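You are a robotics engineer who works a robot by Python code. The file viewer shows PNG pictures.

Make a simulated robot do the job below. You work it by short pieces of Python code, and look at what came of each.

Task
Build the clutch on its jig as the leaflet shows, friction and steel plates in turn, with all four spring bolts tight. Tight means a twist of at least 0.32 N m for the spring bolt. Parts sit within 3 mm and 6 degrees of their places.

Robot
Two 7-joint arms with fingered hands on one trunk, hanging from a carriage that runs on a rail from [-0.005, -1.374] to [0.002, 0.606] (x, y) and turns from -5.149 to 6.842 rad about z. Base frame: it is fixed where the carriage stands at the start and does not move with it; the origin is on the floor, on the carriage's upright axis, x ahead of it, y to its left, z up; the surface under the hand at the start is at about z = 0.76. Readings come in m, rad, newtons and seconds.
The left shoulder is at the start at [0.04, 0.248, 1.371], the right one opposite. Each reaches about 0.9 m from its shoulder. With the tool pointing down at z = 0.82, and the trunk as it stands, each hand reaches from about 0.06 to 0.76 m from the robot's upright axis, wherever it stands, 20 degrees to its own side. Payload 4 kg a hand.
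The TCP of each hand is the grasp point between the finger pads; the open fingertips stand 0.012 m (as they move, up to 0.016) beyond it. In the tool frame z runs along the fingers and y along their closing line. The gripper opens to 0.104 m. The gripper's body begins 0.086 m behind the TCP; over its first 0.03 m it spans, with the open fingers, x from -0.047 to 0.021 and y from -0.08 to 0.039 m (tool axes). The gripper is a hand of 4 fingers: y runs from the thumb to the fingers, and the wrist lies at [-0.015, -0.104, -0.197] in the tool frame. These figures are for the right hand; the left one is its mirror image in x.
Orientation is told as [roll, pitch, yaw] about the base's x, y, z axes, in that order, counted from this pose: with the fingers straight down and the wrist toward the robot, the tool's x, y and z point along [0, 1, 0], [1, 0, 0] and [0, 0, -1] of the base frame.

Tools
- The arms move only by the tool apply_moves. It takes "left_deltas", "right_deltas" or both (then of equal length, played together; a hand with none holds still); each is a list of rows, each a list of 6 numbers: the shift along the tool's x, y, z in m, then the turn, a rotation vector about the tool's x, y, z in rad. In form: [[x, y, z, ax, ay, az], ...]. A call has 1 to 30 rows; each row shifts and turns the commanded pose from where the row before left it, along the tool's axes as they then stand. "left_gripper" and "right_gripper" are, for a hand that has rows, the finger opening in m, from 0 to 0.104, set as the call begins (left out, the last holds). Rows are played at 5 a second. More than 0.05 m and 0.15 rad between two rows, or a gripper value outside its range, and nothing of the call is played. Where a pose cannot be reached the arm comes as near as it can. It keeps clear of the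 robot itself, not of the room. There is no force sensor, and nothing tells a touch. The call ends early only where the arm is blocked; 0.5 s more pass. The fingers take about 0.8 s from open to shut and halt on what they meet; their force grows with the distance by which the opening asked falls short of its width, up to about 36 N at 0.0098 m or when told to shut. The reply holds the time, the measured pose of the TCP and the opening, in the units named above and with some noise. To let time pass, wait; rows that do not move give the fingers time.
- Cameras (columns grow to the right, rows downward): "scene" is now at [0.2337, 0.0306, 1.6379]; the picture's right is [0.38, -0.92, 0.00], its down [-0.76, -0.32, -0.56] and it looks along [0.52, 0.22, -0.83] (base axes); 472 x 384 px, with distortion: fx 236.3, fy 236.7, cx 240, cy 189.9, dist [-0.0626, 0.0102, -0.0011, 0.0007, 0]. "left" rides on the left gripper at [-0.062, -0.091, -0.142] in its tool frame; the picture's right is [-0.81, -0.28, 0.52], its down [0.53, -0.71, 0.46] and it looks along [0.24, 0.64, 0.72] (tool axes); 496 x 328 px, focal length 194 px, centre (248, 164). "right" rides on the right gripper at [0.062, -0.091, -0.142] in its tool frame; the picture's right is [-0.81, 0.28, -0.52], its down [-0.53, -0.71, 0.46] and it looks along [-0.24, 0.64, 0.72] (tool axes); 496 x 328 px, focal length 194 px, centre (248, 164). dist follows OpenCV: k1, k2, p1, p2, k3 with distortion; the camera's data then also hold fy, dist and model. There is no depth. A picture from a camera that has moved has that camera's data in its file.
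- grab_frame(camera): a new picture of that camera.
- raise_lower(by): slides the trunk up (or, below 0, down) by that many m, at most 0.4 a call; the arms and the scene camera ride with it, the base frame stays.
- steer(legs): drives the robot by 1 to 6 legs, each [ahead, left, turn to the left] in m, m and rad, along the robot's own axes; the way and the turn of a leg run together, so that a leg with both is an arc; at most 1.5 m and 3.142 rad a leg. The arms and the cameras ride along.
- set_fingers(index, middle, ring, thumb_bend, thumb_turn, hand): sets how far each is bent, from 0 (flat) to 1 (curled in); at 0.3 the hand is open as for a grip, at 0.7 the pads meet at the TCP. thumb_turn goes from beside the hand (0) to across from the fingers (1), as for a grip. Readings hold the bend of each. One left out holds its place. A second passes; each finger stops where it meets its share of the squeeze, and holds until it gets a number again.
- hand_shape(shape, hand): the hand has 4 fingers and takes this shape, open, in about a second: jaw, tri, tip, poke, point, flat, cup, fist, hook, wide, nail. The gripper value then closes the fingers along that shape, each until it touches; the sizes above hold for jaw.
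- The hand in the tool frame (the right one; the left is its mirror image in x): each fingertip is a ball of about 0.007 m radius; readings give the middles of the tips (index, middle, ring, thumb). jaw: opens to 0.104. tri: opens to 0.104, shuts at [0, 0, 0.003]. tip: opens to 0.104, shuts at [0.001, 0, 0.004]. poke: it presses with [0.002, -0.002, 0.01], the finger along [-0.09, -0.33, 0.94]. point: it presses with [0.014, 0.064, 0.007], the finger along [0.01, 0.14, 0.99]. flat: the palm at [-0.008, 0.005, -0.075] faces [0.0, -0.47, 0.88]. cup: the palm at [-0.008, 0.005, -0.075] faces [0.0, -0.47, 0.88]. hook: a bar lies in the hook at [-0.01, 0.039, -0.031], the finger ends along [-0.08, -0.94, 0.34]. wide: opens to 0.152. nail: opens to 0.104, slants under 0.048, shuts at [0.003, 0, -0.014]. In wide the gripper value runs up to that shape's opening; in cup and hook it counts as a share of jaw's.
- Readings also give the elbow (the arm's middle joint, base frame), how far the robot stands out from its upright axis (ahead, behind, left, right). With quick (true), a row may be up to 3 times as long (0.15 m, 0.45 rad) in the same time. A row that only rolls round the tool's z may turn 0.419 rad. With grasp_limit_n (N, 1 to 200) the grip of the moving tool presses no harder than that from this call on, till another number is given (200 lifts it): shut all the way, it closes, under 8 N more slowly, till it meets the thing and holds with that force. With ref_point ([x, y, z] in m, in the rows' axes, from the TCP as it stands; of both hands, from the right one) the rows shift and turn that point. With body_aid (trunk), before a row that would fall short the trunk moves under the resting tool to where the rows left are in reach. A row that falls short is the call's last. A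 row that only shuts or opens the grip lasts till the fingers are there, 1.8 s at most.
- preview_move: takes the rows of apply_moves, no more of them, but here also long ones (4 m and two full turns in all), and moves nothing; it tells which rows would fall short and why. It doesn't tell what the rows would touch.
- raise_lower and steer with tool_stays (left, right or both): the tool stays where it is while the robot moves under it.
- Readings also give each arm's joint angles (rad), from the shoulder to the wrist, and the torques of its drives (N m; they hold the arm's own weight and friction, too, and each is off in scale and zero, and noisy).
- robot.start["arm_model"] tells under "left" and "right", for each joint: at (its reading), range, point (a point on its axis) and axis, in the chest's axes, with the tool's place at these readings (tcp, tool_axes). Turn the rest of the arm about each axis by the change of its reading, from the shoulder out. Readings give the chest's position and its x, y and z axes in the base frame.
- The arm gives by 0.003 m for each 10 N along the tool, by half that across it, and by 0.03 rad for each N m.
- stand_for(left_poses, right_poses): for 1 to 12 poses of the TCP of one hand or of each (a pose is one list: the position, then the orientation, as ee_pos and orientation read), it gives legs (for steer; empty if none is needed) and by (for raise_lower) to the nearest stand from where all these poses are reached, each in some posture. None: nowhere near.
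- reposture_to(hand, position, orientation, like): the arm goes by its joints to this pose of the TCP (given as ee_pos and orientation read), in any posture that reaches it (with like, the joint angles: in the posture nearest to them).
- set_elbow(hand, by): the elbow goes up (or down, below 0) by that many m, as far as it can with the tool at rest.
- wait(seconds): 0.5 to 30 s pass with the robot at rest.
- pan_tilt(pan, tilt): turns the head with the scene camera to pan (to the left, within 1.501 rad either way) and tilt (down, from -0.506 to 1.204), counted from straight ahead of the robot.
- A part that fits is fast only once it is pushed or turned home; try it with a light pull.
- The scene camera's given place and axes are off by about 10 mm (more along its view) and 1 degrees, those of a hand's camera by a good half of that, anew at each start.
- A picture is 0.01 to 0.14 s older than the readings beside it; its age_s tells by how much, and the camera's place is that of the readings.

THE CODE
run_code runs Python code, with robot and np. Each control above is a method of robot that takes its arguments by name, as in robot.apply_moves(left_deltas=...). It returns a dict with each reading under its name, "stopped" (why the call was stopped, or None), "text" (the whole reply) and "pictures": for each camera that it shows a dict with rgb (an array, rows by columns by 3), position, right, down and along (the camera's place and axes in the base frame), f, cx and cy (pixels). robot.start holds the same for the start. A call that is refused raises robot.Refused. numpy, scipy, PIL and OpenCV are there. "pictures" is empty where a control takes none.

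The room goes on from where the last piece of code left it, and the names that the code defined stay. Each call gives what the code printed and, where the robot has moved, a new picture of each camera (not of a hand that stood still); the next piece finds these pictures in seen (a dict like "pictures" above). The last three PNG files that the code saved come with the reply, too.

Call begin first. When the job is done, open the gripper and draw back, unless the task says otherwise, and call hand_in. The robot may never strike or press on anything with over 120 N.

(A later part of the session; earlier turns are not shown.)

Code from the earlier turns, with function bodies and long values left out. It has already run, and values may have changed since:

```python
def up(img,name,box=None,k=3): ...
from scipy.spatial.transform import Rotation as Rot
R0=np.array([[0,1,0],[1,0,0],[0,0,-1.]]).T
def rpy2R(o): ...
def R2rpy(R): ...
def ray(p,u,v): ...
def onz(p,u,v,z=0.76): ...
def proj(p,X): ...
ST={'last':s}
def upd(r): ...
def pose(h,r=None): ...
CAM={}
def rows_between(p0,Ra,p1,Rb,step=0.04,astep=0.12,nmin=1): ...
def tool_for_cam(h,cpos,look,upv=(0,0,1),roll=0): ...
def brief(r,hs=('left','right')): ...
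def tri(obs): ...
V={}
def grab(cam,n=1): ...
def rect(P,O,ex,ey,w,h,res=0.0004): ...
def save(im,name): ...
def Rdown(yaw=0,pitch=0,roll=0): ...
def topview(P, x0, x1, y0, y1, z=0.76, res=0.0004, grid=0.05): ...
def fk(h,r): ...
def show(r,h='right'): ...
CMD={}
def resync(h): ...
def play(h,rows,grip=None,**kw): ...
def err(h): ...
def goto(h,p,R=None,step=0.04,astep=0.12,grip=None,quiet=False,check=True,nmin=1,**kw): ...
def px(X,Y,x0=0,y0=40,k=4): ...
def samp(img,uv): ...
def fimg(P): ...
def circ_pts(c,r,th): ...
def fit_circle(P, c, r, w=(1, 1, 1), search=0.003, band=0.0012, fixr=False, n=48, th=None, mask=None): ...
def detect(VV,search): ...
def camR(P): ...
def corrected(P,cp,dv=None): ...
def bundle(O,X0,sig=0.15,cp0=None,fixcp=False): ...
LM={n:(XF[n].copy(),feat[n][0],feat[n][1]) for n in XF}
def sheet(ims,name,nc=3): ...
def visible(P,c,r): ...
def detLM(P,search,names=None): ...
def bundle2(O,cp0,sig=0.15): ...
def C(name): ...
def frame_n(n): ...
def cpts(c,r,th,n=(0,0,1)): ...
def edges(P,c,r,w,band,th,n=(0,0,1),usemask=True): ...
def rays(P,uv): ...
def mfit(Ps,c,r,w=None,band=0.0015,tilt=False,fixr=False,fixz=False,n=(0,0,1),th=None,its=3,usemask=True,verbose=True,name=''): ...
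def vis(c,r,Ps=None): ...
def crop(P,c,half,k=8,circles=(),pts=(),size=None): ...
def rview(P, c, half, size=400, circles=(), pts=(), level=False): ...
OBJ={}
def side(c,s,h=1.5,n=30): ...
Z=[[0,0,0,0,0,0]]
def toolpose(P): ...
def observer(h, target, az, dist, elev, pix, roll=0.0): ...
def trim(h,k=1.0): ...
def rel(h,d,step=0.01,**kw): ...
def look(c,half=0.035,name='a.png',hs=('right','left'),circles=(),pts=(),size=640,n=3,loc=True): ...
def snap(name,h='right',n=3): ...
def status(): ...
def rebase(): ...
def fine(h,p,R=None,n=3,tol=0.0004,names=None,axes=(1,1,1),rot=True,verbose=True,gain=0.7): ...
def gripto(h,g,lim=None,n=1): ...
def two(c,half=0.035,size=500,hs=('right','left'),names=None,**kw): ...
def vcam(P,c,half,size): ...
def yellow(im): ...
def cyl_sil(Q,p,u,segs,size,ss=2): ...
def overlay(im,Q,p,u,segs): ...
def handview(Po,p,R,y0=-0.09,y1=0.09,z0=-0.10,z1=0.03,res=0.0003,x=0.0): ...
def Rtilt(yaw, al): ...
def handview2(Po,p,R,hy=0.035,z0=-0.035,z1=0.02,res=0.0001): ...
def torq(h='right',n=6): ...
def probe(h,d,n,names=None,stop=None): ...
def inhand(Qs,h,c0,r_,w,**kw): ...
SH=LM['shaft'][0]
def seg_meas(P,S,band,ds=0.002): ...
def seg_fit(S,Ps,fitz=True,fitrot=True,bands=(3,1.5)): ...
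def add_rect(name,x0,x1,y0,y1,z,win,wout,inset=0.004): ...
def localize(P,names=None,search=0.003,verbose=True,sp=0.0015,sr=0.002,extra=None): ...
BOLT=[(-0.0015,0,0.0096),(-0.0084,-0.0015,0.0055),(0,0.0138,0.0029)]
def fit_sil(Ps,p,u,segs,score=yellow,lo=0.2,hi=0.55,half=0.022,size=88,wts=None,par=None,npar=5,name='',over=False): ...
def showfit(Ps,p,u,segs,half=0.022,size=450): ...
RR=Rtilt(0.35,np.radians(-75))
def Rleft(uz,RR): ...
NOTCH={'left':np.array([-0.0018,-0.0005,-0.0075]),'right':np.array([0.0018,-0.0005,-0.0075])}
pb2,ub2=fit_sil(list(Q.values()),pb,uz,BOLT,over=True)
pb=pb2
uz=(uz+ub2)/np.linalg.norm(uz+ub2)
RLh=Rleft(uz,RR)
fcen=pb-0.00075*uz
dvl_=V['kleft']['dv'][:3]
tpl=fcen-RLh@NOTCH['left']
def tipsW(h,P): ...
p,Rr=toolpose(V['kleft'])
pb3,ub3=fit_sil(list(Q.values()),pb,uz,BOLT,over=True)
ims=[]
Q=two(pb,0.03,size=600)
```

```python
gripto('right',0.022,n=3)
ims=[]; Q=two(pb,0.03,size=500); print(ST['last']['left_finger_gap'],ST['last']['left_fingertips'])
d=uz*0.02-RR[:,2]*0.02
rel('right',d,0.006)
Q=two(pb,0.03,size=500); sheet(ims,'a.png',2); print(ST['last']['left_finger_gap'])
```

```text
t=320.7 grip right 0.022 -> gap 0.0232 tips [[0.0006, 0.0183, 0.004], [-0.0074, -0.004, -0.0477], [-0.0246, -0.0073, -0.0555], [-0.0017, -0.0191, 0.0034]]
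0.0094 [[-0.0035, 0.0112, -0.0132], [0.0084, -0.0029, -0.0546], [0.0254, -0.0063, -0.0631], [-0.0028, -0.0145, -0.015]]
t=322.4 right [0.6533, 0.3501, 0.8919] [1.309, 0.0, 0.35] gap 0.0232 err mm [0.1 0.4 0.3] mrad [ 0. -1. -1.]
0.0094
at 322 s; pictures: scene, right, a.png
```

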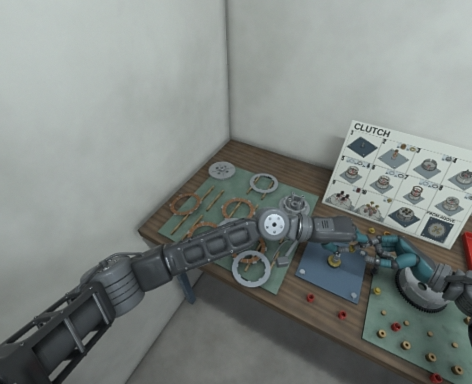

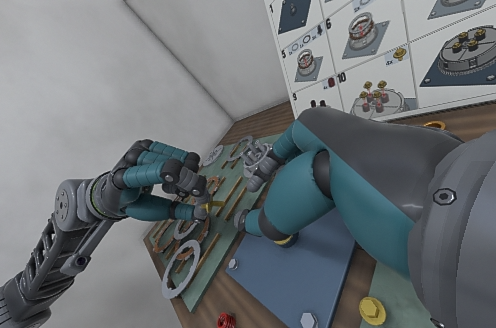

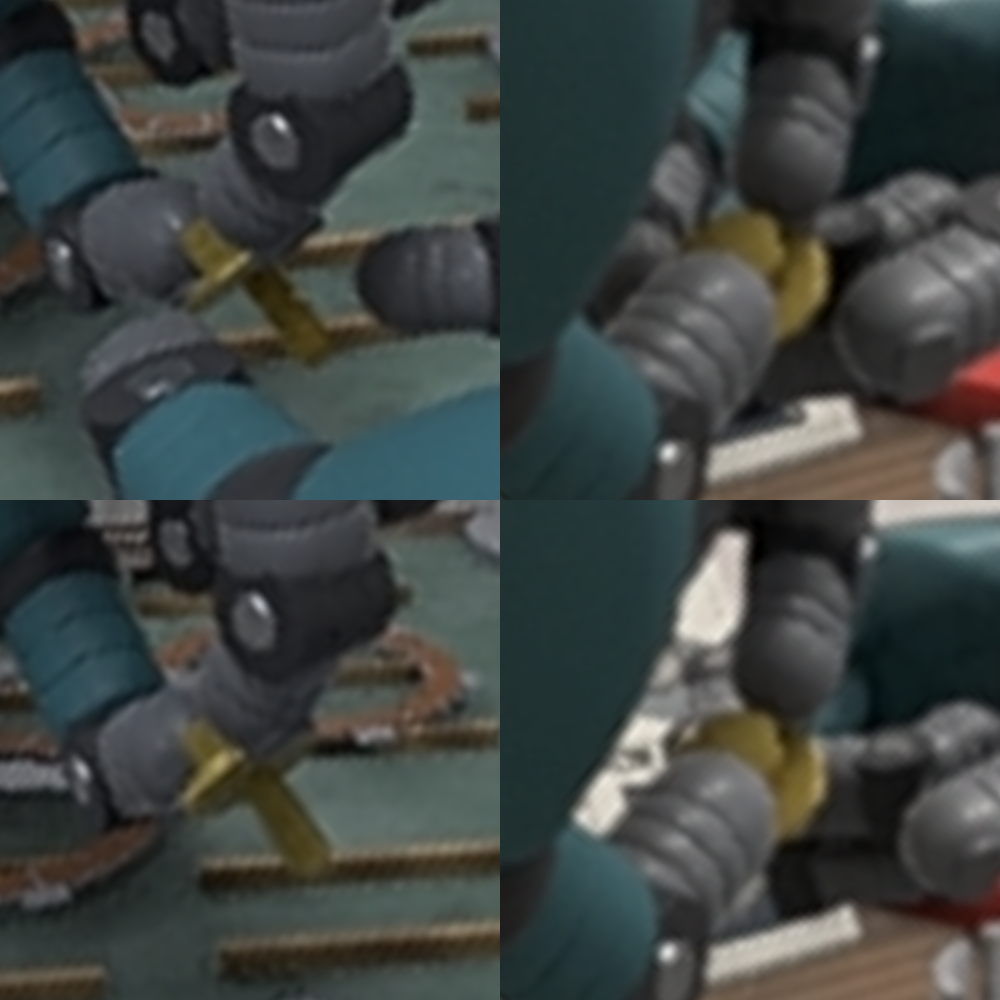

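```python
rel('right',[0.02,-0.08,0.03],0.03)
upd(robot.hand_shape(shape='fist',hand='right'))
H1=LM['hold1'][0]
pR,RRo=observer('right',H1+[0,0,0.03],-1.25,0.17,0.25,(96,150),-0.75); print(pR,R2rpy(RRo),'wrist',pR+RRo@[-0.015,-0.104,-0.197],'cam',pR+RRo@CAM['right'][0])
goto('right',[0.66,0.16,0.93],RRo); status()
goto('left',[0.58,0.33,0.90],Rdown(-0.5),step=0.02,astep=0.08)
```

```text
t=323.6 right [0.6721, 0.2697, 0.9207] [1.309, 0.0, 0.35] gap 0.0232 err mm [-1.1  0.  -0.9] mrad [ 0. -1. -1.]
[0.63743084 0.26738708 0.86264823] [-0.38128724 -0.93330605  1.90028385] wrist [0.6502637  0.04632473 0.89122718] cam [0.57852231 0.09762879 0.85400895]
Traceback (most recent call last):
  File "code66", line 6, in <module>
    goto('right',[0.66,0.16,0.93],RRo); status()
    ~~~~^^^^^^^^^^^^^^^^^^^^^^^^^^^^^^
  File "code13", line 30, in goto
    raise RuntimeError(pv['text'])
RuntimeError: right hand would fall short: row 10, 11, 12, 13, 14, 15 (row 10: the arm is stretched; short by 0.004 m and 0.052 rad; no clear posture reaches the last pose from here; it does with the tool turned by [0.105, -0.297, -0.419] rad about the base axes; with body_aid the robot looks for a place from which the rows are in reach)
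right fingertips at the last pose, as now bent (base frame): [[0.65, 0.113, 0.953], [0.666, 0.112, 0.956], [0.68, 0.108, 0.958], [0.635, 0.156, 0.952]]
at 325 s; pictures: scene, right
```

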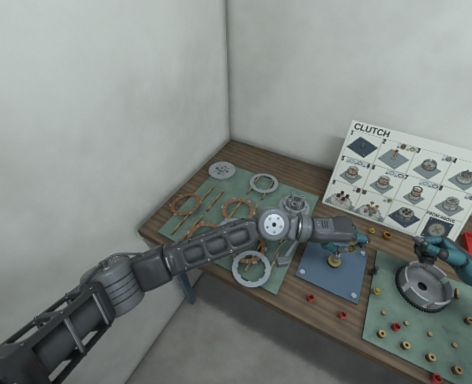

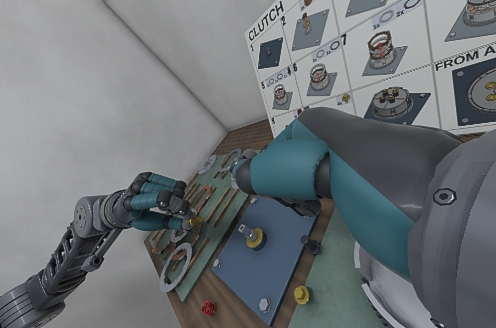

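```python
def wristd(h,p,R):
    r=ST['last']; Rc=np.array(r['chest axes']).T; sh=np.array(r['chest position'])+Rc@[0.04,0.2483*(1 if h=='left' else -1),0]
    return np.linalg.norm(p+R@[0.015*(1 if h=='left' else -1),-0.104,-0.197]-sh)
pR,RRo=observer('right',H1+[0,0,0.03],-1.85,0.2,0.25,(86,150),-0.75); print(pR,R2rpy(RRo),wristd('right',pR,RRo))
goto('right',[0.64,0.16,0.93],RRo); status()
goto('left',[0.58,0.35,0.90],Rdown(-0.6),step=0.02,astep=0.08)
goto('right',pR,RRo)
goto('left',[0.527,0.27,0.83],Rdown(-0.6),step=0.02); trim('left',0.7)
def toolframe(Q,Pown):
    p,R=toolpose(Pown); Rf=R@R0.T; T=dict(Q)
    T['position']=Rf.T@(Q['position']-p)
    for k in ('right','down','along'): T[k]=Rf.T@Q[k]
    return T
TV=[]
def addviews(own):
    Q={h:localize(snap('k'+h,h,3)) for h in ('right','left')}
    oth='left' if own=='right' else 'right'
    TV.append(toolframe(Q[oth],V['k'+own])); return toolframe(Q[own],V['k'+own])
own=addviews('left')
goto('left',[0.527,0.27,0.83],Rdown(0.5),astep=0.08); own=addviews('left')
pt,ut=fit_sil(TV+[own],[-0.001,-0.003,0.007],[0,0,-1],BOLT,over=True)
sheet(showfit(TV+[own],pt,ut,BOLT),'a.png')
```

```text
[0.61975302 0.1712174  0.87389303] [-0.39284896 -0.95507555  1.28842331] 0.5538635140251911
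t=328.6 right [0.6413, 0.1605, 0.9286] [-0.389, -0.952, 1.284] gap 0.096 err mm [ 1.3  0.5 -1.4] mrad [-2.  3. -1.]
robot [0.0006, 0.4471, 0.004] chest [0.002, 0.4495, 1.12] out [0.671, 0.094, 0.434, 0.534] elbows [0.2875, 0.7977, 0.938] [0.1776, 0.0124, 0.8902] stopped None
t=331.4 left [0.579, 0.351, 0.8993] [0.006, 0.0, -0.602] gap 0.0093 err mm [-1.   1.  -0.7] mrad [ 5. -3. -2.]
t=332.4 right [0.6193, 0.1719, 0.8756] [-0.386, -0.956, 1.279] gap 0.096 err mm [-0.5  0.7  1.7] mrad [ 2.  4. -4.]
t=334.0 left [0.5263, 0.2681, 0.8292] [0.006, 0.0, -0.602] gap 0.009 err mm [-0.7 -1.9 -0.8] mrad [ 5. -3. -2.]
loc right ['hold1', 'hold2'] 28 dv [-0.7 -0.5 -0.7  4.9  0.9  1.2] sd [0.15 0.42 0.23 0.63 0.58 0.67] med res 0.53
loc left ['hold1', 'hold2', 'hold4', 'peg2', 'peg3', 'peg4'] 12 dv [-0.9 -0.7  0.1  0.5 -3.3 -0.3] sd [0.08 0.1  0.14 0.42 0.82 0.41] med res 0.32
t=337.3 left [0.5252, 0.2718, 0.8301] [-0.002, 0.004, 0.495] gap 0.009 err mm [-1.8  1.8  0.1] mrad [-4.  3. -5.]
loc right ['hold1', 'hold2'] 28 dv [-0.3 -0.3 -0.6  4.7  1.   1. ] sd [0.14 0.41 0.22 0.59 0.56 0.62] med res 0.49
loc left ['hold1', 'hold2', 'hold3', 'peg1', 'peg2', 'peg3'] 12 dv [-1.  -0.3  0.8  1.8  0.5  0.8] sd [0.08 0.09 0.17 1.08 0.83 0.48] med res 0.28
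 p [-0.0021 -0.0014  0.0047] u [ 0.087  0.162 -0.983] from down deg 10.6 az 61.7 cost 305.4
at 337 s; pictures: scene, right, left, a.png
```

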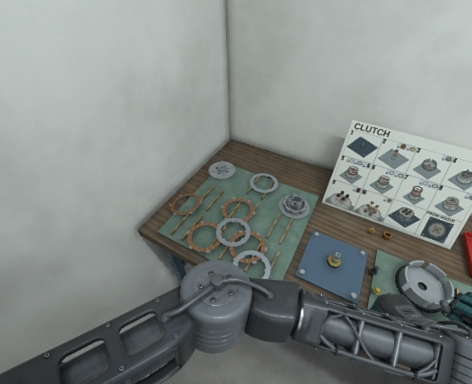

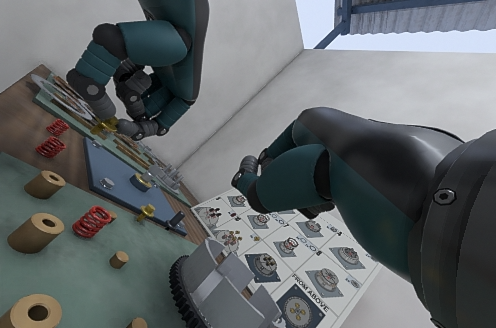

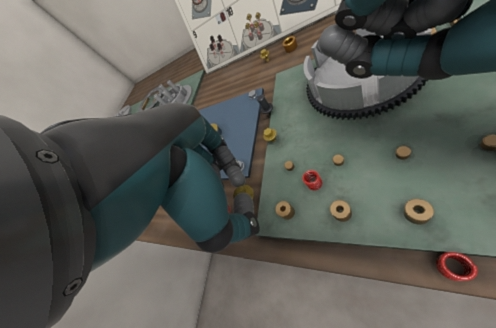

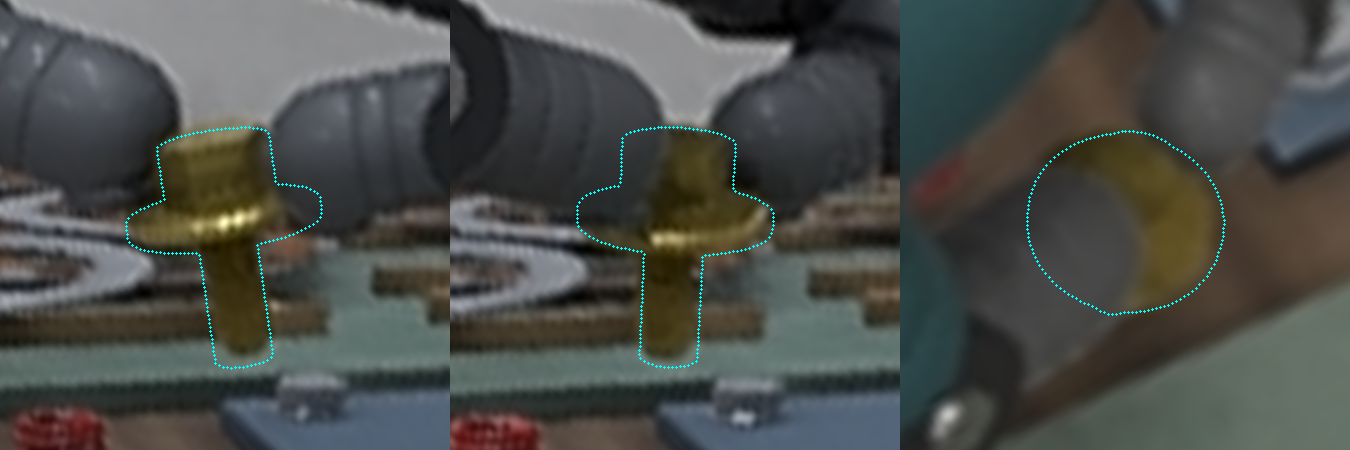

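```python
def upright(ut,yaw):
    ax=np.cross(ut,[0,0,-1.]); n=np.linalg.norm(ax); A=Rot.from_rotvec(ax/max(n,1e-9)*np.arcsin(n)).as_matrix()
    Rf=Rot.from_rotvec([0,0,yaw]).as_matrix()@A; return Rf@R0,Rf
BOLT=[(-0.0015,0,0.0096),(-0.0084,-0.0015,0.0055),(0,0.013,0.0028)]
tipt=pt+0.013*ut
R,Rf=upright(ut,0.15); tp=H1-Rf@tipt
goto('left',tp+[0,0,0.02],R,step=0.01,astep=0.06)
goto('left',tp+[0,0,0.003],R,step=0.005)
fine('left',tp+[0,0,0.0025],R,n=4,tol=0.0003)
ims=[]; Q=two(H1+[0,0,0.005],0.02,size=600,circles=[(H1,0.0033),(H1,0.008)]); sheet(ims,'a.png',2)
```

```text
t=339.2 left [0.5268, 0.2552, 0.8104] [-0.163, 0.094, 0.141] gap 0.009 err mm [-1.4  0.4  0.5] mrad [-1.  7. -2.]
t=340.4 left [0.5263, 0.2569, 0.7922] [-0.161, 0.093, 0.141] gap 0.009 err mm [-1.9  2.1 -0.7] mrad [ 1.  6. -2.]
fine left [ 1.5 -1.1 -1.3] [-1. -8.  2.] lm10 -> [ 0.8 -0.4  0.3] [2. 2. 2.] lm9 -> [0.9 0.  0.6] [4. 6. 2.] lm8 -> [-0.3  0.2 -0.4] [3. 4. 2.] lm9 -> [-0.6  0.4 -0.8] [3. 3. 2.] lm9
at 342 s; pictures: scene, left, a.png
```

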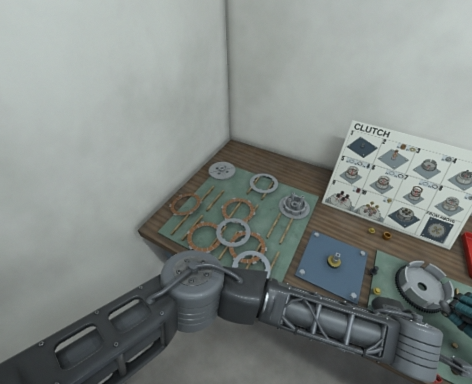

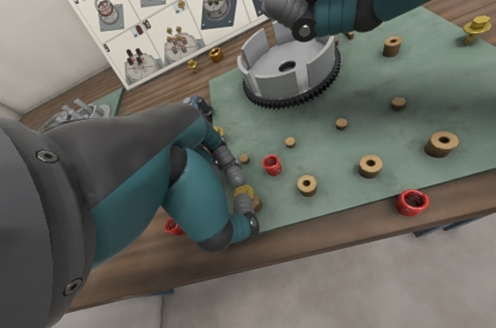

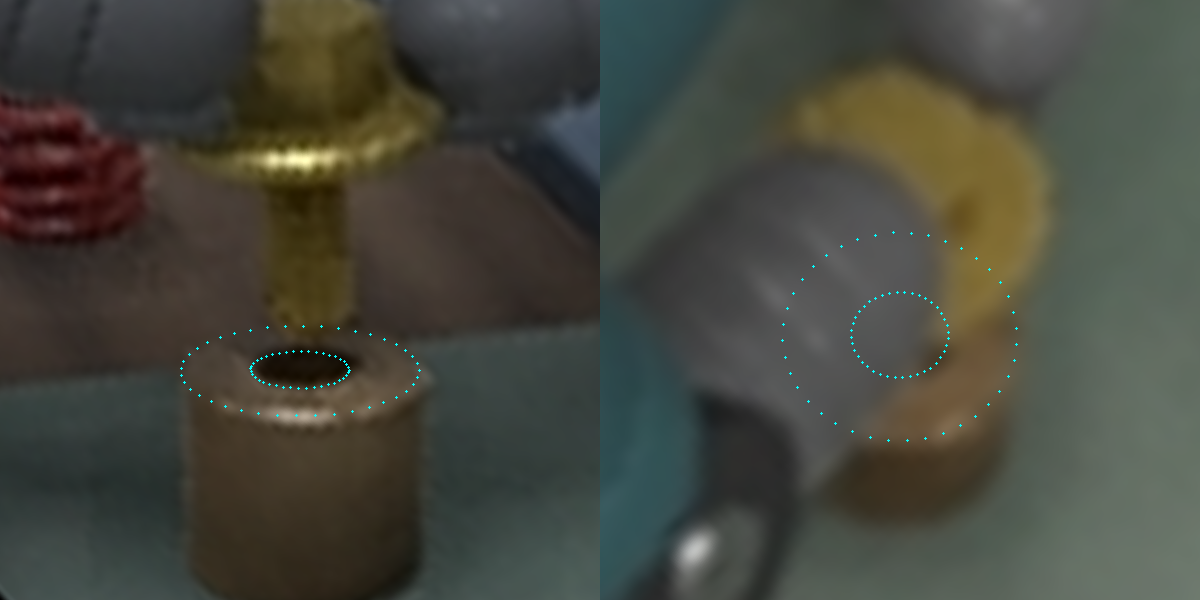

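```python
ims=[]
rel('left',[-0.0002,0.0002,-0.006],0.0015); Q=two(H1+[0,0,0.005],0.02,size=500); print(toolpose(V['kleft'])[0]-tp)
sheet(ims,'a.png',2)
```

```text
t=343.2 left [0.5291, 0.2547, 0.7862] [-0.165, 0.082, 0.139] gap 0.009 err mm [-0.9  0.6 -0.2] mrad [-1. -1. -5.]
[ 0.00070757 -0.00051236 -0.00309822]
at 343 s; pictures: scene, left, a.png
```

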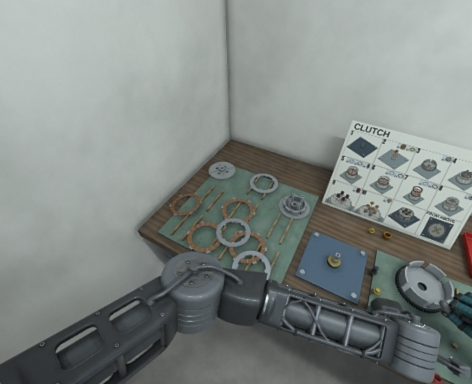

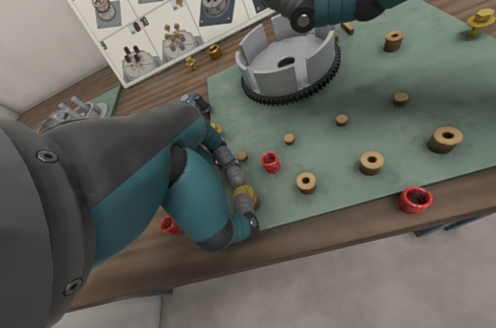

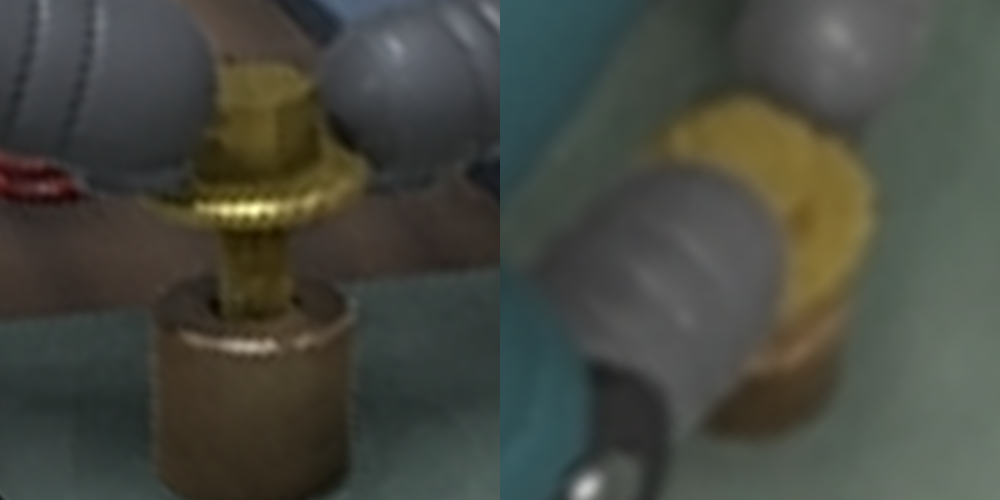

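```python
rel('left',[-0.0004,0.0002,-0.006],0.002)
gripto('left',0.032,n=3)
ims=[]; Q=two(H1+[0,0,0.003],0.02,size=500)
rel('left',[0,0,0.05],0.01); Q=two(H1+[0,0,0.003],0.02,size=500)
sheet(ims,'a.png',2)
```

```text
t=344.4 left [0.5284, 0.2561, 0.7794] [-0.165, 0.082, 0.141] gap 0.009 err mm [-1.2  1.8 -1. ] mrad [-1. -1. -3.]
t=345.8 grip left 0.032 -> gap 0.0318 tips [[-0.0025, 0.024, -0.0131], [0.0078, -0.0039, -0.048], [0.0257, -0.0073, -0.056], [-0.0022, -0.0241, -0.0154]]
t=347.2 left [0.529, 0.255, 0.831] [-0.167, 0.082, 0.141] gap 0.0318 err mm [-0.6  0.7  0.6] mrad [-3. -1. -3.]
at 347 s; pictures: scene, left, a.png
```

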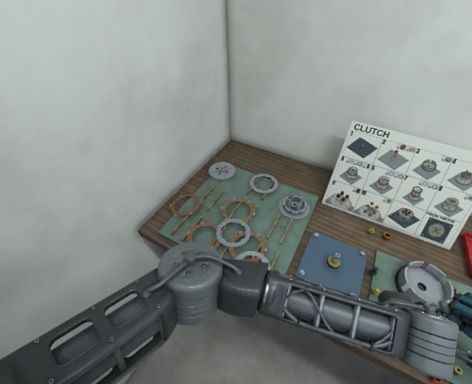

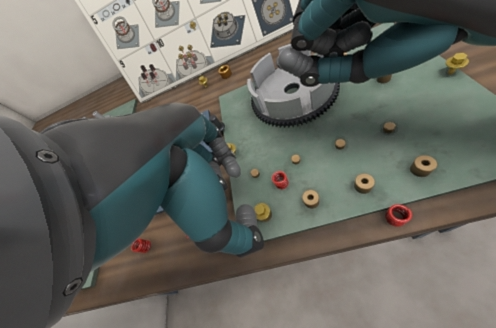

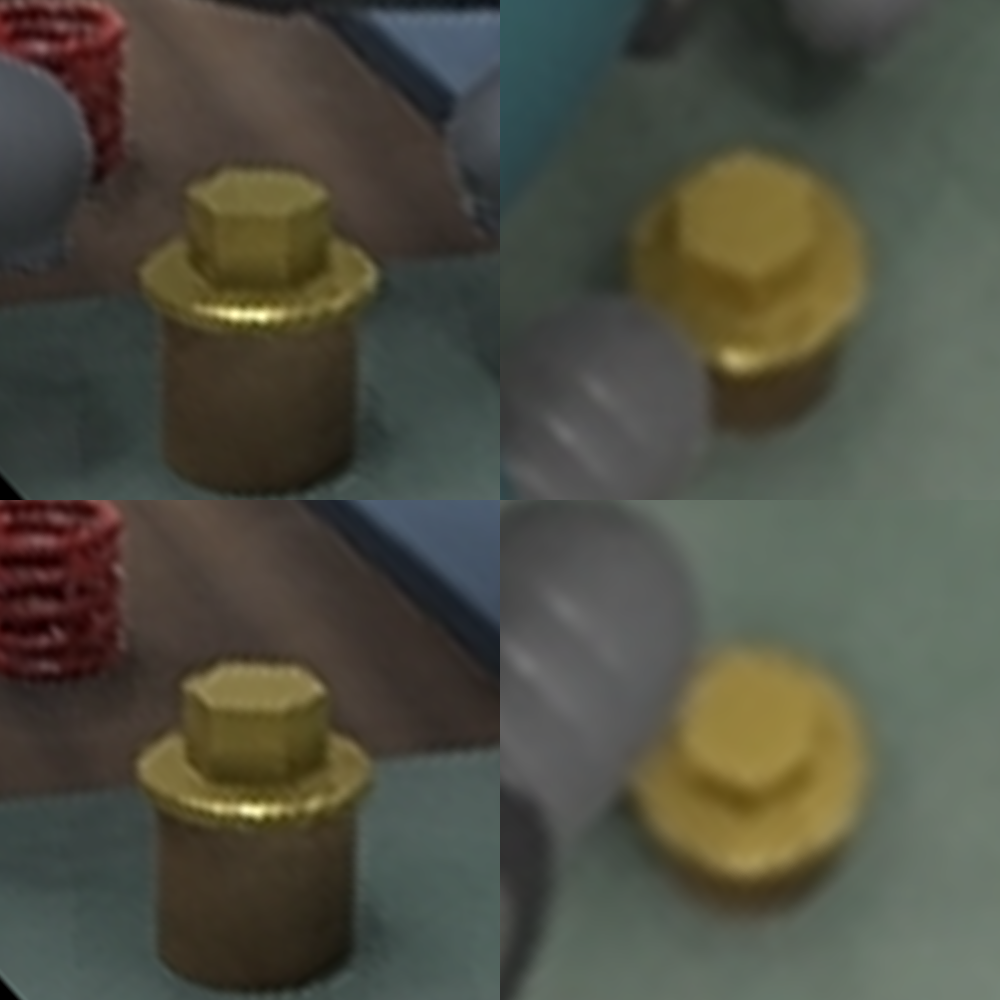

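```python
upd(robot.hand_shape(shape='tip',hand='left')); play('left',Z,grip=0.022,grasp_limit_n=200)
R=Rdown(0.09); hexc=H1+[0,0,0.0068]
TIPC={'left':np.array([-0.0004,-0.0003,0.004]),'right':np.array([0.0004,-0.0003,0.004])}
tp=hexc-R@TIPC['left']
goto('left',tp+[0,0,0.03],R,astep=0.06); goto('left',tp+[0,0,0.004],R,step=0.006)
fine('left',tp,R,n=4,tol=0.0003)
ims=[]; two(H1+[0,0,0.008],0.025,size=450)
gripto('left',0.0,3,n=6); two(H1+[0,0,0.008],0.025,size=450)
rel('left',[0,0,0.007],0.002); upd(robot.wait(seconds=3)); two(H1+[0,0,0.008],0.025,size=450); print(ST['last']['left_finger_gap'])
sheet(ims,'a.png',2)
```

```text
t=351.5 left [0.5266, 0.2552, 0.8225] [0.001, 0.004, 0.087] gap 0.0231 err mm [-0.2  0.8 -0.3] mrad [ 1.  4. -3.]
t=352.8 left [0.5252, 0.2541, 0.796] [-0.001, 0.005, 0.087] gap 0.0231 err mm [-1.6 -0.3 -0.8] mrad [-1.  5. -3.]
fine left [ 2.  -0.2 -4.1] [ 2. -6.  3.] lm7 -> [ 0.9 -0.5 -1.6] [ 1. -6.  3.] lm7 -> [-0.7 -0.5 -0.1] [ 2. -4.  3.] lm7 -> [-1.2 -0.2  0.4] [ 2. -4.  3.] lm7 -> [-0.1  0.4  0.5] [ 1. -5.  2.] lm7
t=357.3 grip left 0.0 -> gap 0.0039 tips [[-0.0011, 0.0109, 0.0056], [0.0086, -0.0027, -0.0526], [0.0246, -0.0066, -0.0597], [0.0011, -0.0106, 0.0029]]
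t=358.2 left [0.5274, 0.2553, 0.7981] [-0.001, 0.004, 0.087] gap 0.0021 err mm [-0.1  2.  -1.8] mrad [-1.  4. -3.]
0.0021
at 361 s; pictures: scene, left, a.png
```

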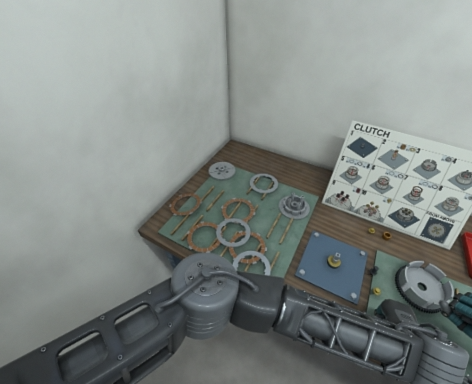

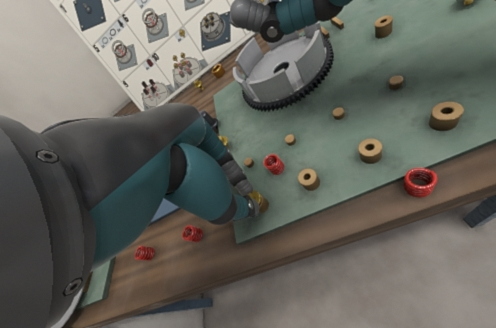

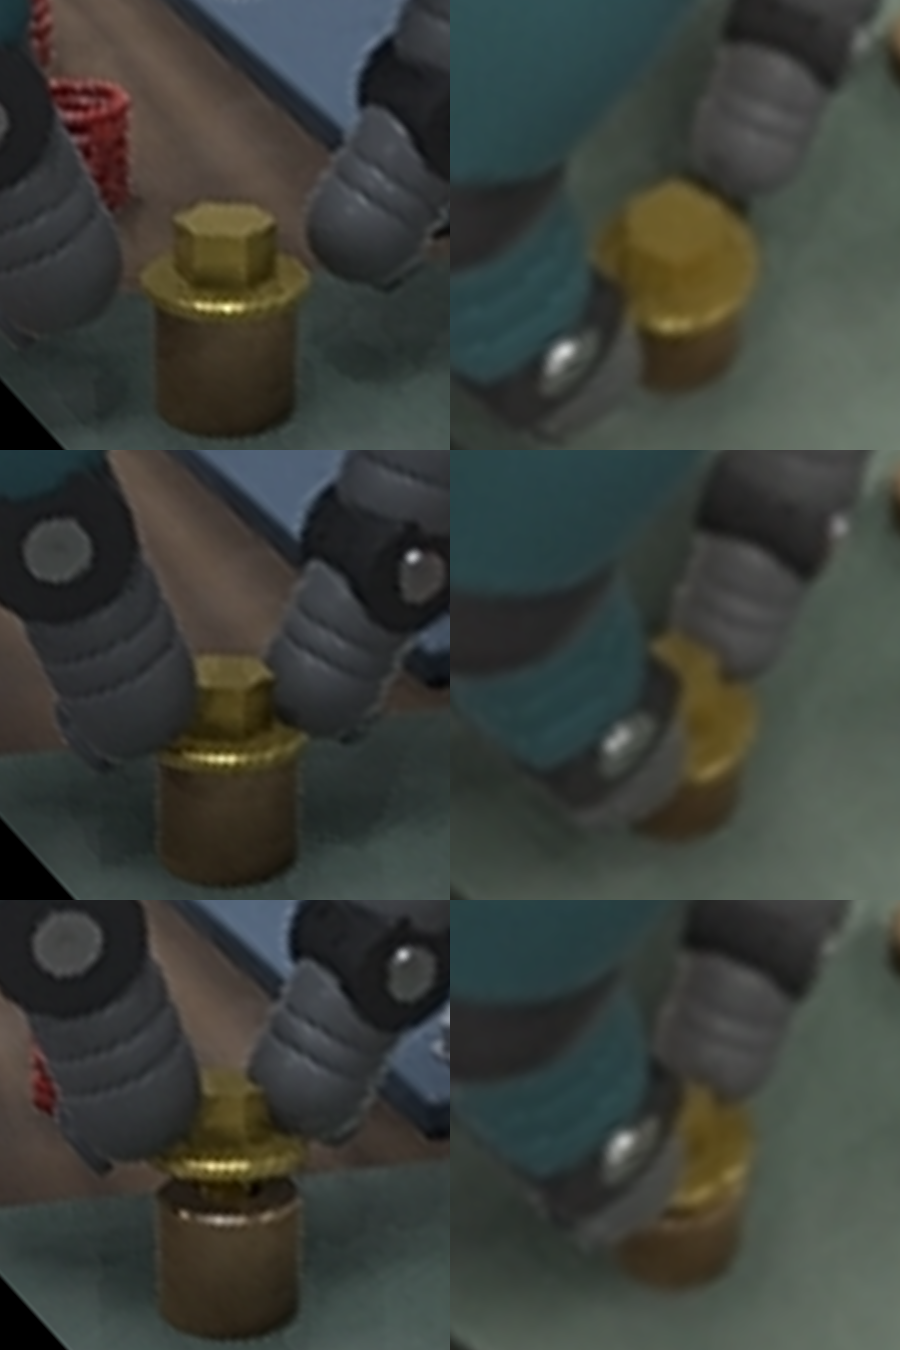

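```python
rel('left',[0,0,-0.005],0.002); gripto('left',0.024,n=3); rel('left',[0,0,0.06],0.012)
upd(robot.hand_shape(shape='fist',hand='left'))
goto('left',[0.46,0.58,0.97],Rdown(-0.5)); status()
rel('right',[0,0,0.06],0.03); goto('right',[0.62,0.12,0.95],Rdown(0.0)); status()
def drive(y=None,heading=None,tool_stays=None):
    x0,y0,h0=ST['last']['robot x, y, heading']; legs=[]
    kw={} if tool_stays is None else dict(tool_stays=tool_stays)
    if y is not None and abs(y-y0)>0.005:
        d=y-y0; legs.append([float(d*np.sin(h0)),float(d*np.cos(h0)),0.0])
    if heading is not None and abs(heading-h0)>0.01: legs.append([0.0,0.0,float(heading-h0)])
    if legs:
        r=upd(robot.steer(legs=legs,**kw)); upd(robot.wait(seconds=0.5)); brief(r); status(); rebase()
drive(0.33,0.5)
```

```text
t=362.2 left [0.5269, 0.2542, 0.7953] [-0.001, 0.004, 0.087] gap 0.0022 err mm [-0.6  0.9  0.4] mrad [-1.  4. -3.]
t=363.6 grip left 0.024 -> gap 0.0269 tips [[0.0, 0.0196, 0.0043], [0.0099, -0.0034, -0.0481], [0.0261, -0.007, -0.0562], [0.0, -0.021, 0.0032]]
t=365.0 left [0.5278, 0.255, 0.8545] [-0.001, 0.004, 0.087] gap 0.0264 err mm [ 0.3  1.7 -0.4] mrad [-1.  4. -3.]
STOPPED stopped in row 9 (left hand): the arm was blocked; the commanded pose is now the measured one
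t=369.2 left [0.4595, 0.5784, 0.9706] [-0.008, -0.005, -0.498] gap 0.0 err mm [0. 0. 0.] mrad [0. 0. 0.]
robot [0.0006, 0.447, 0.004] chest [0.0026, 0.448, 1.1172] out [0.636, 0.094, 0.58, 0.521] elbows [0.2339, 0.9582, 1.1026] [0.1488, 0.0204, 0.8651] stopped stopped in row 9 (left hand): the arm was blocked; the commanded pose is now the measured one
t=370.1 right [0.6182, 0.1752, 0.9365] [-0.382, -0.952, 1.279] gap 0.096 err mm [-1.6  4.   2.6] mrad [-1.  7. -1.]
t=374.0 right [0.6194, 0.1216, 0.9506] [0.002, 0.008, -0.004] gap 0.096 err mm [-0.6  1.6  0.6] mrad [ 2.  8. -4.]
robot [0.0007, 0.4471, 0.004] chest [0.0026, 0.4484, 1.1175] out [0.661, 0.094, 0.58, 0.573] elbows [0.2339, 0.9582, 1.1026] [0.228, -0.0388, 1.0028] stopped None
t=376.9 left: [0.3432, 0.6623, 0.9703] [-0.007, -0.003, -0.003] gap 0.0 | right: [0.701, 0.3368, 0.9506] [0.005, 0.007, 0.493] gap 0.096 stopped: None
robot [-0.0007, 0.3367, 0.495] chest [0.0006, 0.3322, 1.1164] out [0.661, 0.094, 0.58, 0.572] elbows [-0.0326, 0.8927, 1.105] [0.433, 0.0095, 1.0057] stopped None
at 377 s; pictures: scene, right, left
```

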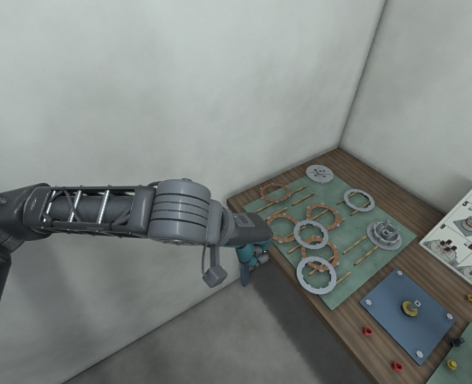

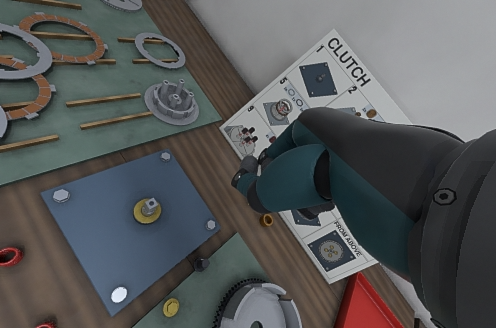

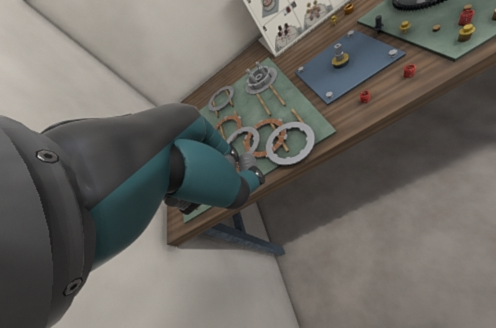

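```python
MISHAP=['bolt1 toppled on first approach (righted)','left elbow bumped side wall at t=369']
r=upd(robot.set_elbow(hand='left',by=-0.15)); status(); rebase()
def shoulder(h):
    r=ST['last']; Rc=np.array(r['chest axes']).T; return np.array(r['chest position'])+Rc@[0.04,0.2483*(1 if h=='left' else -1),0]
def elbow_circle(h,p,R):
    S=shoulder(h); Wp=p+R@[0.015*(1 if h=='left' else -1),-0.104,-0.197]; d=min(np.linalg.norm(Wp-S),0.678); a=(Wp-S)/np.linalg.norm(Wp-S)
    l1,l2=0.327,0.354; x=(l1**2-l2**2+d*d)/(2*d); rad=np.sqrt(max(l1**2-x*x,0)); return S+a*x,a,rad
def elbow_ymax(p,R):
    c,a,rad=elbow_circle('left',p,R); return c[1]+rad*np.sqrt(1-a[1]**2)
YLIM=0.905
def play(h,rows,grip=None,**kw):
    r=None; i=0
    while i<len(rows):
        n=min(30,len(rows)-i)
        if h=='left':
            p,R=CMD[h]; safe=0
            for w in rows[i:i+n]:
                p=p+R@np.array(w[:3]); R=R@Rot.from_rotvec(w[3:]).as_matrix()
                if elbow_ymax(p,R)>0.925: break
                safe+=1
            if safe<n:
                if safe>0: n=safe
                else:
                    ye=ST['last']['left_elbow'][1]; n=1; tot=0
                    sz=[np.linalg.norm(w[:3])+0.22*np.linalg.norm(w[3:]) for w in rows[i:i+30]]
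                    if ye>YLIM-0.02 and sz[0]>0.012:
                        upd(robot.set_elbow(hand='left',by=-0.06)); ye=ST['last']['left_elbow'][1]; print('lowered left elbow',ST['last']['left_elbow'])
                    if ye+1.0*sz[0]>0.945: raise RuntimeError(f'left elbow too near the wall {ye}')
                    n=max(1,int(np.sum(np.cumsum(sz)*1.2<0.93-ye)))
        a={h+'_deltas':rows[i:i+n]}
        if grip is not None: a[h+'_gripper']=float(grip)
        r=upd(robot.apply_moves(**a,**kw))
        if r['stopped']:
            resync(h); raise RuntimeError('STOPPED '+r['stopped'])
        p,R=CMD[h]
        for w in rows[i:i+n]:
            p=p+R@np.array(w[:3]); R=R@Rot.from_rotvec(w[3:]).as_matrix()
        CMD[h]=(p,R); i+=n
    return r
upd(robot.hand_shape(shape='tri',hand='right')); play('right',Z,grip=0.04,grasp_limit_n=200)
goto('right',[0.79,0.20,0.87],Rdown(0.3)); trim('right',0.7); status()
Pa=localize(snap('t','right',3))
goto('right',[0.78,0.24,0.86],Rdown(-0.5)); Pb=localize(snap('t','right',3))
c=OBJ['bush'][:3]; x=mfit([Pa,Pb],c,0.0119,(1,0.3,-1.3),name='bush top',th=side(c,'far'),band=0.002,fixr=True)
save(np.hstack([topview(P,0.78,0.92,0.2,0.36,0.76,0.00025,0.02) for P in (Pa,Pb)]),'a.png')
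```

```text
robot [-0.0007, 0.3367, 0.495] chest [0.0006, 0.3325, 1.1165] out [0.661, 0.094, 0.525, 0.572] elbows [0.0044, 0.8423, 0.9592] [0.433, 0.0095, 1.0057] stopped None
t=383.6 right [0.7914, 0.1993, 0.8713] [-0.001, -0.004, 0.303] gap 0.04 err mm [ 1.4 -0.7  1.3] mrad [ 0. -4.  3.]
robot [-0.0007, 0.3367, 0.495] chest [0.0006, 0.3323, 1.1165] out [0.692, 0.094, 0.525, 0.594] elbows [0.0038, 0.8373, 0.9594] [0.4064, -0.039, 1.0005] stopped None
loc right [] 10 dv [ 0.1  0.7  0.2  0.4 -0.4 -0.3] sd [0.26 0.26 0.58 1.75 1.9  0.76] med res 0.3
t=385.5 right [0.7793, 0.2402, 0.8595] [-0.005, 0.002, -0.507] gap 0.04 err mm [-0.7  0.2 -0.5] mrad [-3.  4. -7.]
loc right ['bhole'] 11 dv [-0.6  1.9 -0.1  1.9 -0.3 -0. ] sd [0.18 0.09 0.28 1.12 1.74 0.65] med res 0.37
bush top c [0.8441 0.2691 0.7746] r 0.0119 tilt [0. 0.] views 2 pts 59 inl 0.76 rms 0.19
at 386 s; pictures: scene, right, a.png
```

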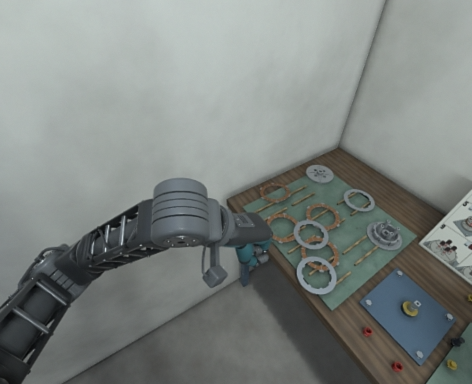

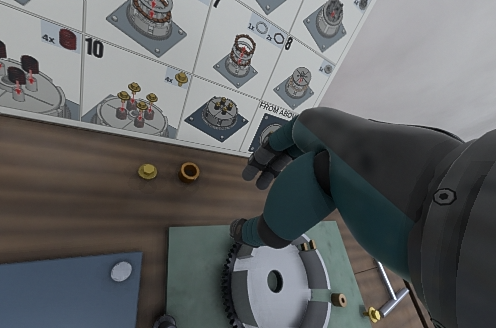

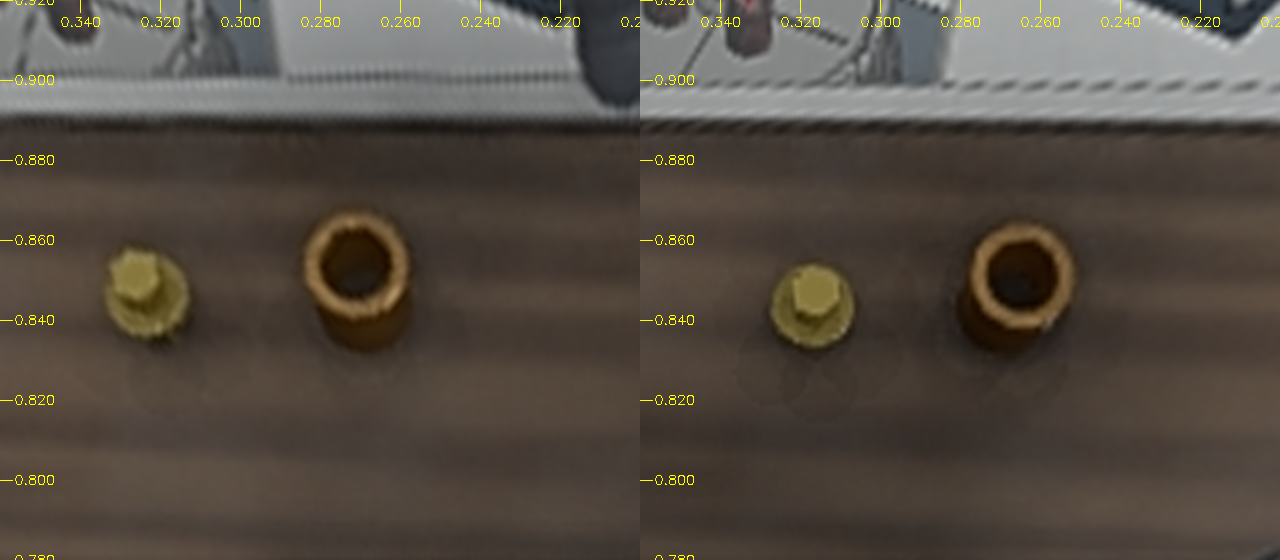

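```python
R=Rdown(0.0); c=np.array([0.8438,0.269,0.7708]); tp=c-R@np.array([0,-0.0014,0.004])
goto('right',tp+[0,0,0.08],R,grip=0.036); trim('right',0.5)
goto('right',tp+[0,0,0.03],R,step=0.012)
P=fine('right',tp+[0,0,0.03],R,n=2)
ims=[]; Q=two(c,0.06,hs=('right',),size=600,circles=[(np.array([c[0],c[1],0.776]),0.0119)])
rel('right',[0,0,-0.0295],0.005); P=fine('right',tp,R,n=2)
Q=two(c,0.06,hs=('right',),size=600,circles=[(np.array([c[0],c[1],0.776]),0.0119)]); sheet(ims,'a.png',2)
```

```text
t=387.1 right [0.8444, 0.272, 0.853] [-0.003, -0.002, -0.003] gap 0.0366 err mm [-0.8  3.  -1.8] mrad [-3. -2. -3.]
t=388.5 right [0.8451, 0.2696, 0.8042] [0.003, 0.006, -0.004] gap 0.0366 err mm [-0.1  0.6 -0.6] mrad [ 3.  6. -4.]
fine right [ 0.6 -1.1  0.2] [-4. -5.  5.] lm2 -> [ 0.4  0.2 -0.7] [-4. -4.  5.] lm2 -> [0.3 0.5 0.3] [-4. -4.  5.] lm2
t=390.8 right [0.8445, 0.2683, 0.7768] [0.003, 0.006, -0.004] gap 0.0366 err mm [-1.4 -0.   1.9] mrad [ 3.  6. -4.]
fine right [-0.1  1.  -1. ] [-4. -5.  4.] lm2 -> [ 0.5  0.5 -0.2] [-3. -3.  4.] lm2 -> [-0.5  0.1  0.7] [-5. -7.  6.] lm2
at 392 s; pictures: scene, right, a.png
```

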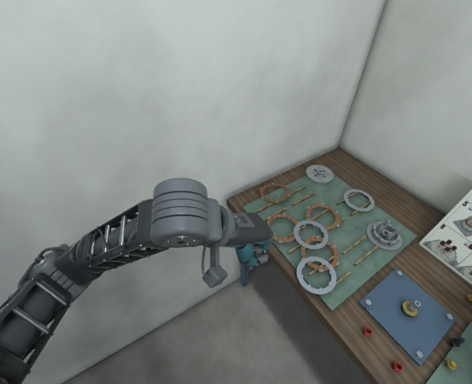

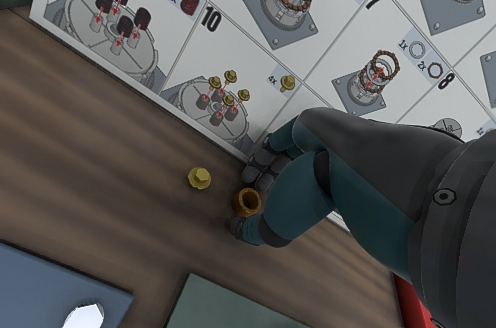

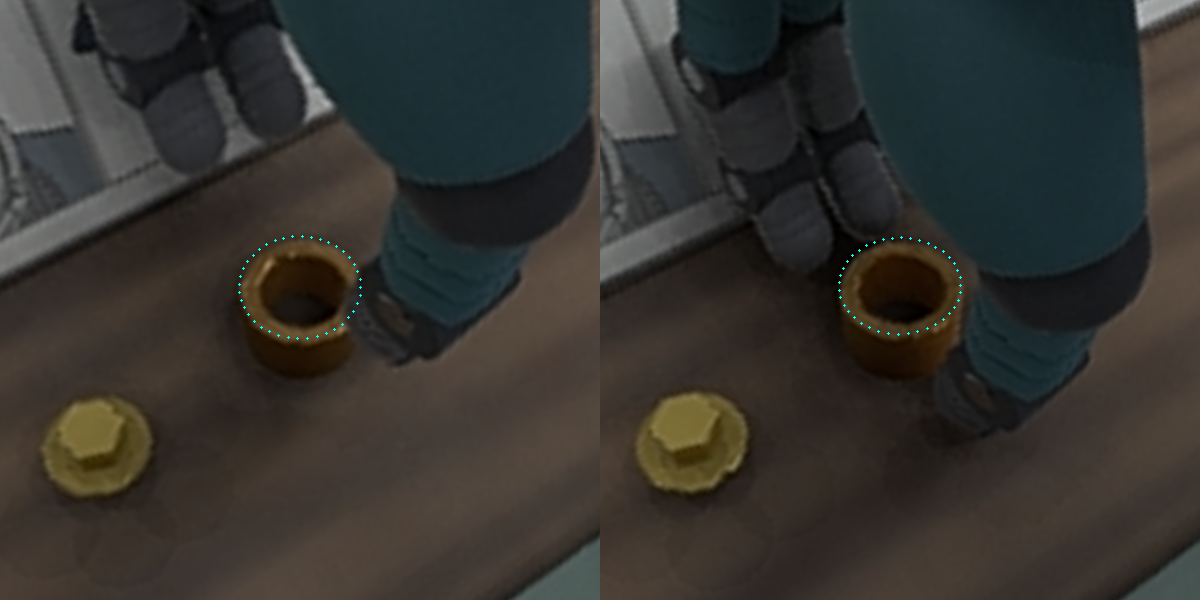

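```python
gripto('right',0.0,6,n=6)
ims=[]; Q=two(c,0.03,hs=('right',),size=500,circles=[(np.array([c[0],c[1],0.776]),0.0119)])
rel('right',[0,0,0.03],0.006); rel('right',[-0.03,0,0.05],0.015)
p,Rr=CMD['right']; Q=two(p,0.03,hs=('right',),size=500); sheet(ims,'a.png',2); print(ST['last']['right_fingertips'])
```

```text
t=394.2 grip right 0.0 -> gap 0.016 tips [[0.0076, 0.0146, 0.004], [-0.0095, 0.0127, 0.0042], [-0.0245, -0.006, -0.0623], [0.0008, -0.0197, 0.0031]]
t=395.7 right [0.8459, 0.2681, 0.8045] [0.003, 0.006, -0.004] gap 0.0167 err mm [-0.3 -1.2  0.4] mrad [ 3.  6. -4.]
t=397.0 right [0.8166, 0.2682, 0.8552] [0.003, 0.006, -0.004] gap 0.0163 err mm [ 0.4 -1.1  1.1] mrad [ 3.  6. -4.]
[[0.0076, 0.0146, 0.004], [-0.0095, 0.0127, 0.0042], [-0.0255, -0.0052, -0.0634], [0.0006, -0.0194, 0.0027]]
at 397 s; pictures: scene, right, a.png
```

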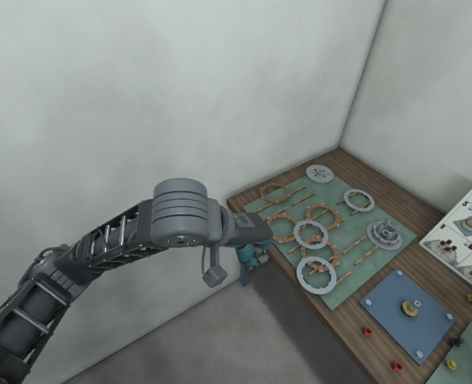

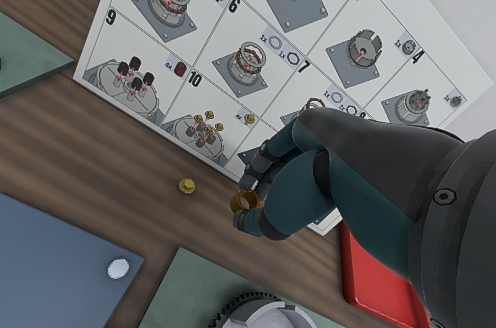

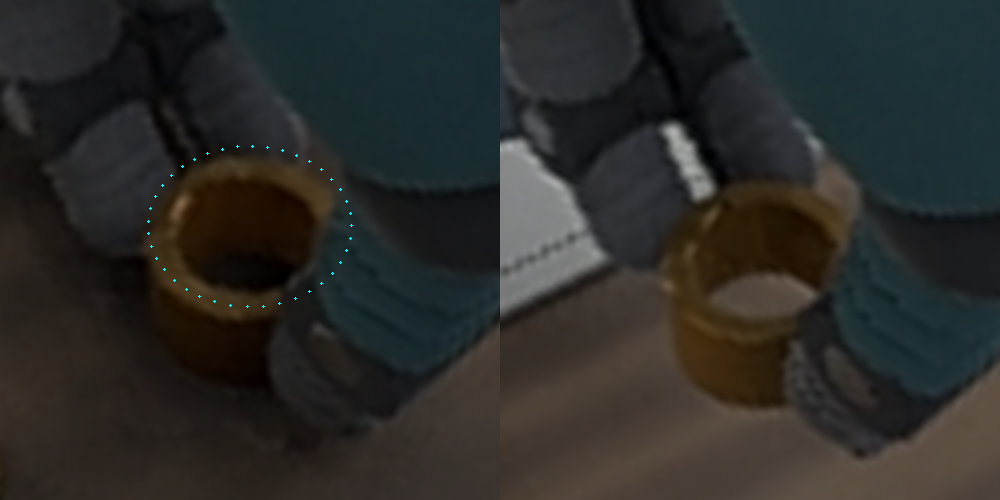

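```python
rel('right',[-0.06,0,0.05],0.02)
drive(heading=0.0,tool_stays='right'); 
drive(y=0.42,tool_stays='right')
pL,RL=observer('left',[0.665,0.40,0.82],1.85,0.22,0.3,(400,130),0.7); print(pL,R2rpy(RL),wristd('left',pL,RL)); OBS2=(pL,RL)
goto('left',pL+[-0.05,0.02,0.06],RL); goto('left',pL,RL); status()
R=Rdown(0.0)
goto('right',SH+[0,0,0.045],R,step=0.02); trim('right',0.7)
ims=[]; Q=two(SH+[0,0,0.04],0.03,size=600); sheet(ims,'a.png',2)
```

```text
t=398.2 right [0.7562, 0.2687, 0.9038] [0.003, 0.004, -0.004] gap 0.0163 err mm [ 0.  -0.6 -0.3] mrad [ 3.  4. -4.]
t=402.6 left: [0.4604, 0.4619, 0.9704] [-0.006, -0.003, -0.494] gap 0.0 | right: [0.7575, 0.2675, 0.9037] [0.003, 0.004, -0.005] gap 0.0172 stopped: None
robot [0.0013, 0.3356, 0.006] chest [0.001, 0.3319, 1.118] out [0.809, 0.094, 0.525, 0.337] elbows [0.2482, 0.7793, 0.9568] [0.3592, 0.0805, 1.0285] stopped None
t=405.6 left: [0.4594, 0.5416, 0.9703] [-0.007, -0.003, -0.5] gap 0.0 | right: [0.7586, 0.2634, 0.9039] [0.004, 0.004, -0.01] gap 0.0172 stopped: None
robot [0.0001, 0.4147, 0.002] chest [0.0008, 0.4135, 1.1168] out [0.808, 0.094, 0.525, 0.393] elbows [0.2452, 0.8618, 0.9578] [0.3453, 0.1027, 1.0132] stopped None
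[0.75851028 0.50605499 0.87105478] [ 0.2971309  -0.81778824 -1.16496081] 0.6246475669991772
t=411.3 left [0.7092, 0.5271, 0.9312] [0.297, -0.817, -1.159] gap 0.0 err mm [0.7 1.  0.1] mrad [1. 0. 6.]
t=412.6 left [0.7598, 0.5082, 0.8706] [0.296, -0.817, -1.161] gap 0.0 err mm [ 1.3  2.1 -0.5] mrad [0. 1. 3.]
robot [0.0001, 0.4148, 0.002] chest [0.0011, 0.4142, 1.1173] out [0.808, 0.094, 0.388, 0.392] elbows [0.2855, 0.7335, 0.9132] [0.3453, 0.1027, 1.0132] stopped None
t=414.8 right [0.6637, 0.4048, 0.8625] [0.002, 0.001, 0.001] gap 0.0172 err mm [-1.5  1.2  1.6] mrad [2. 1. 1.]
at 415 s; pictures: scene, right, left, a.png
```

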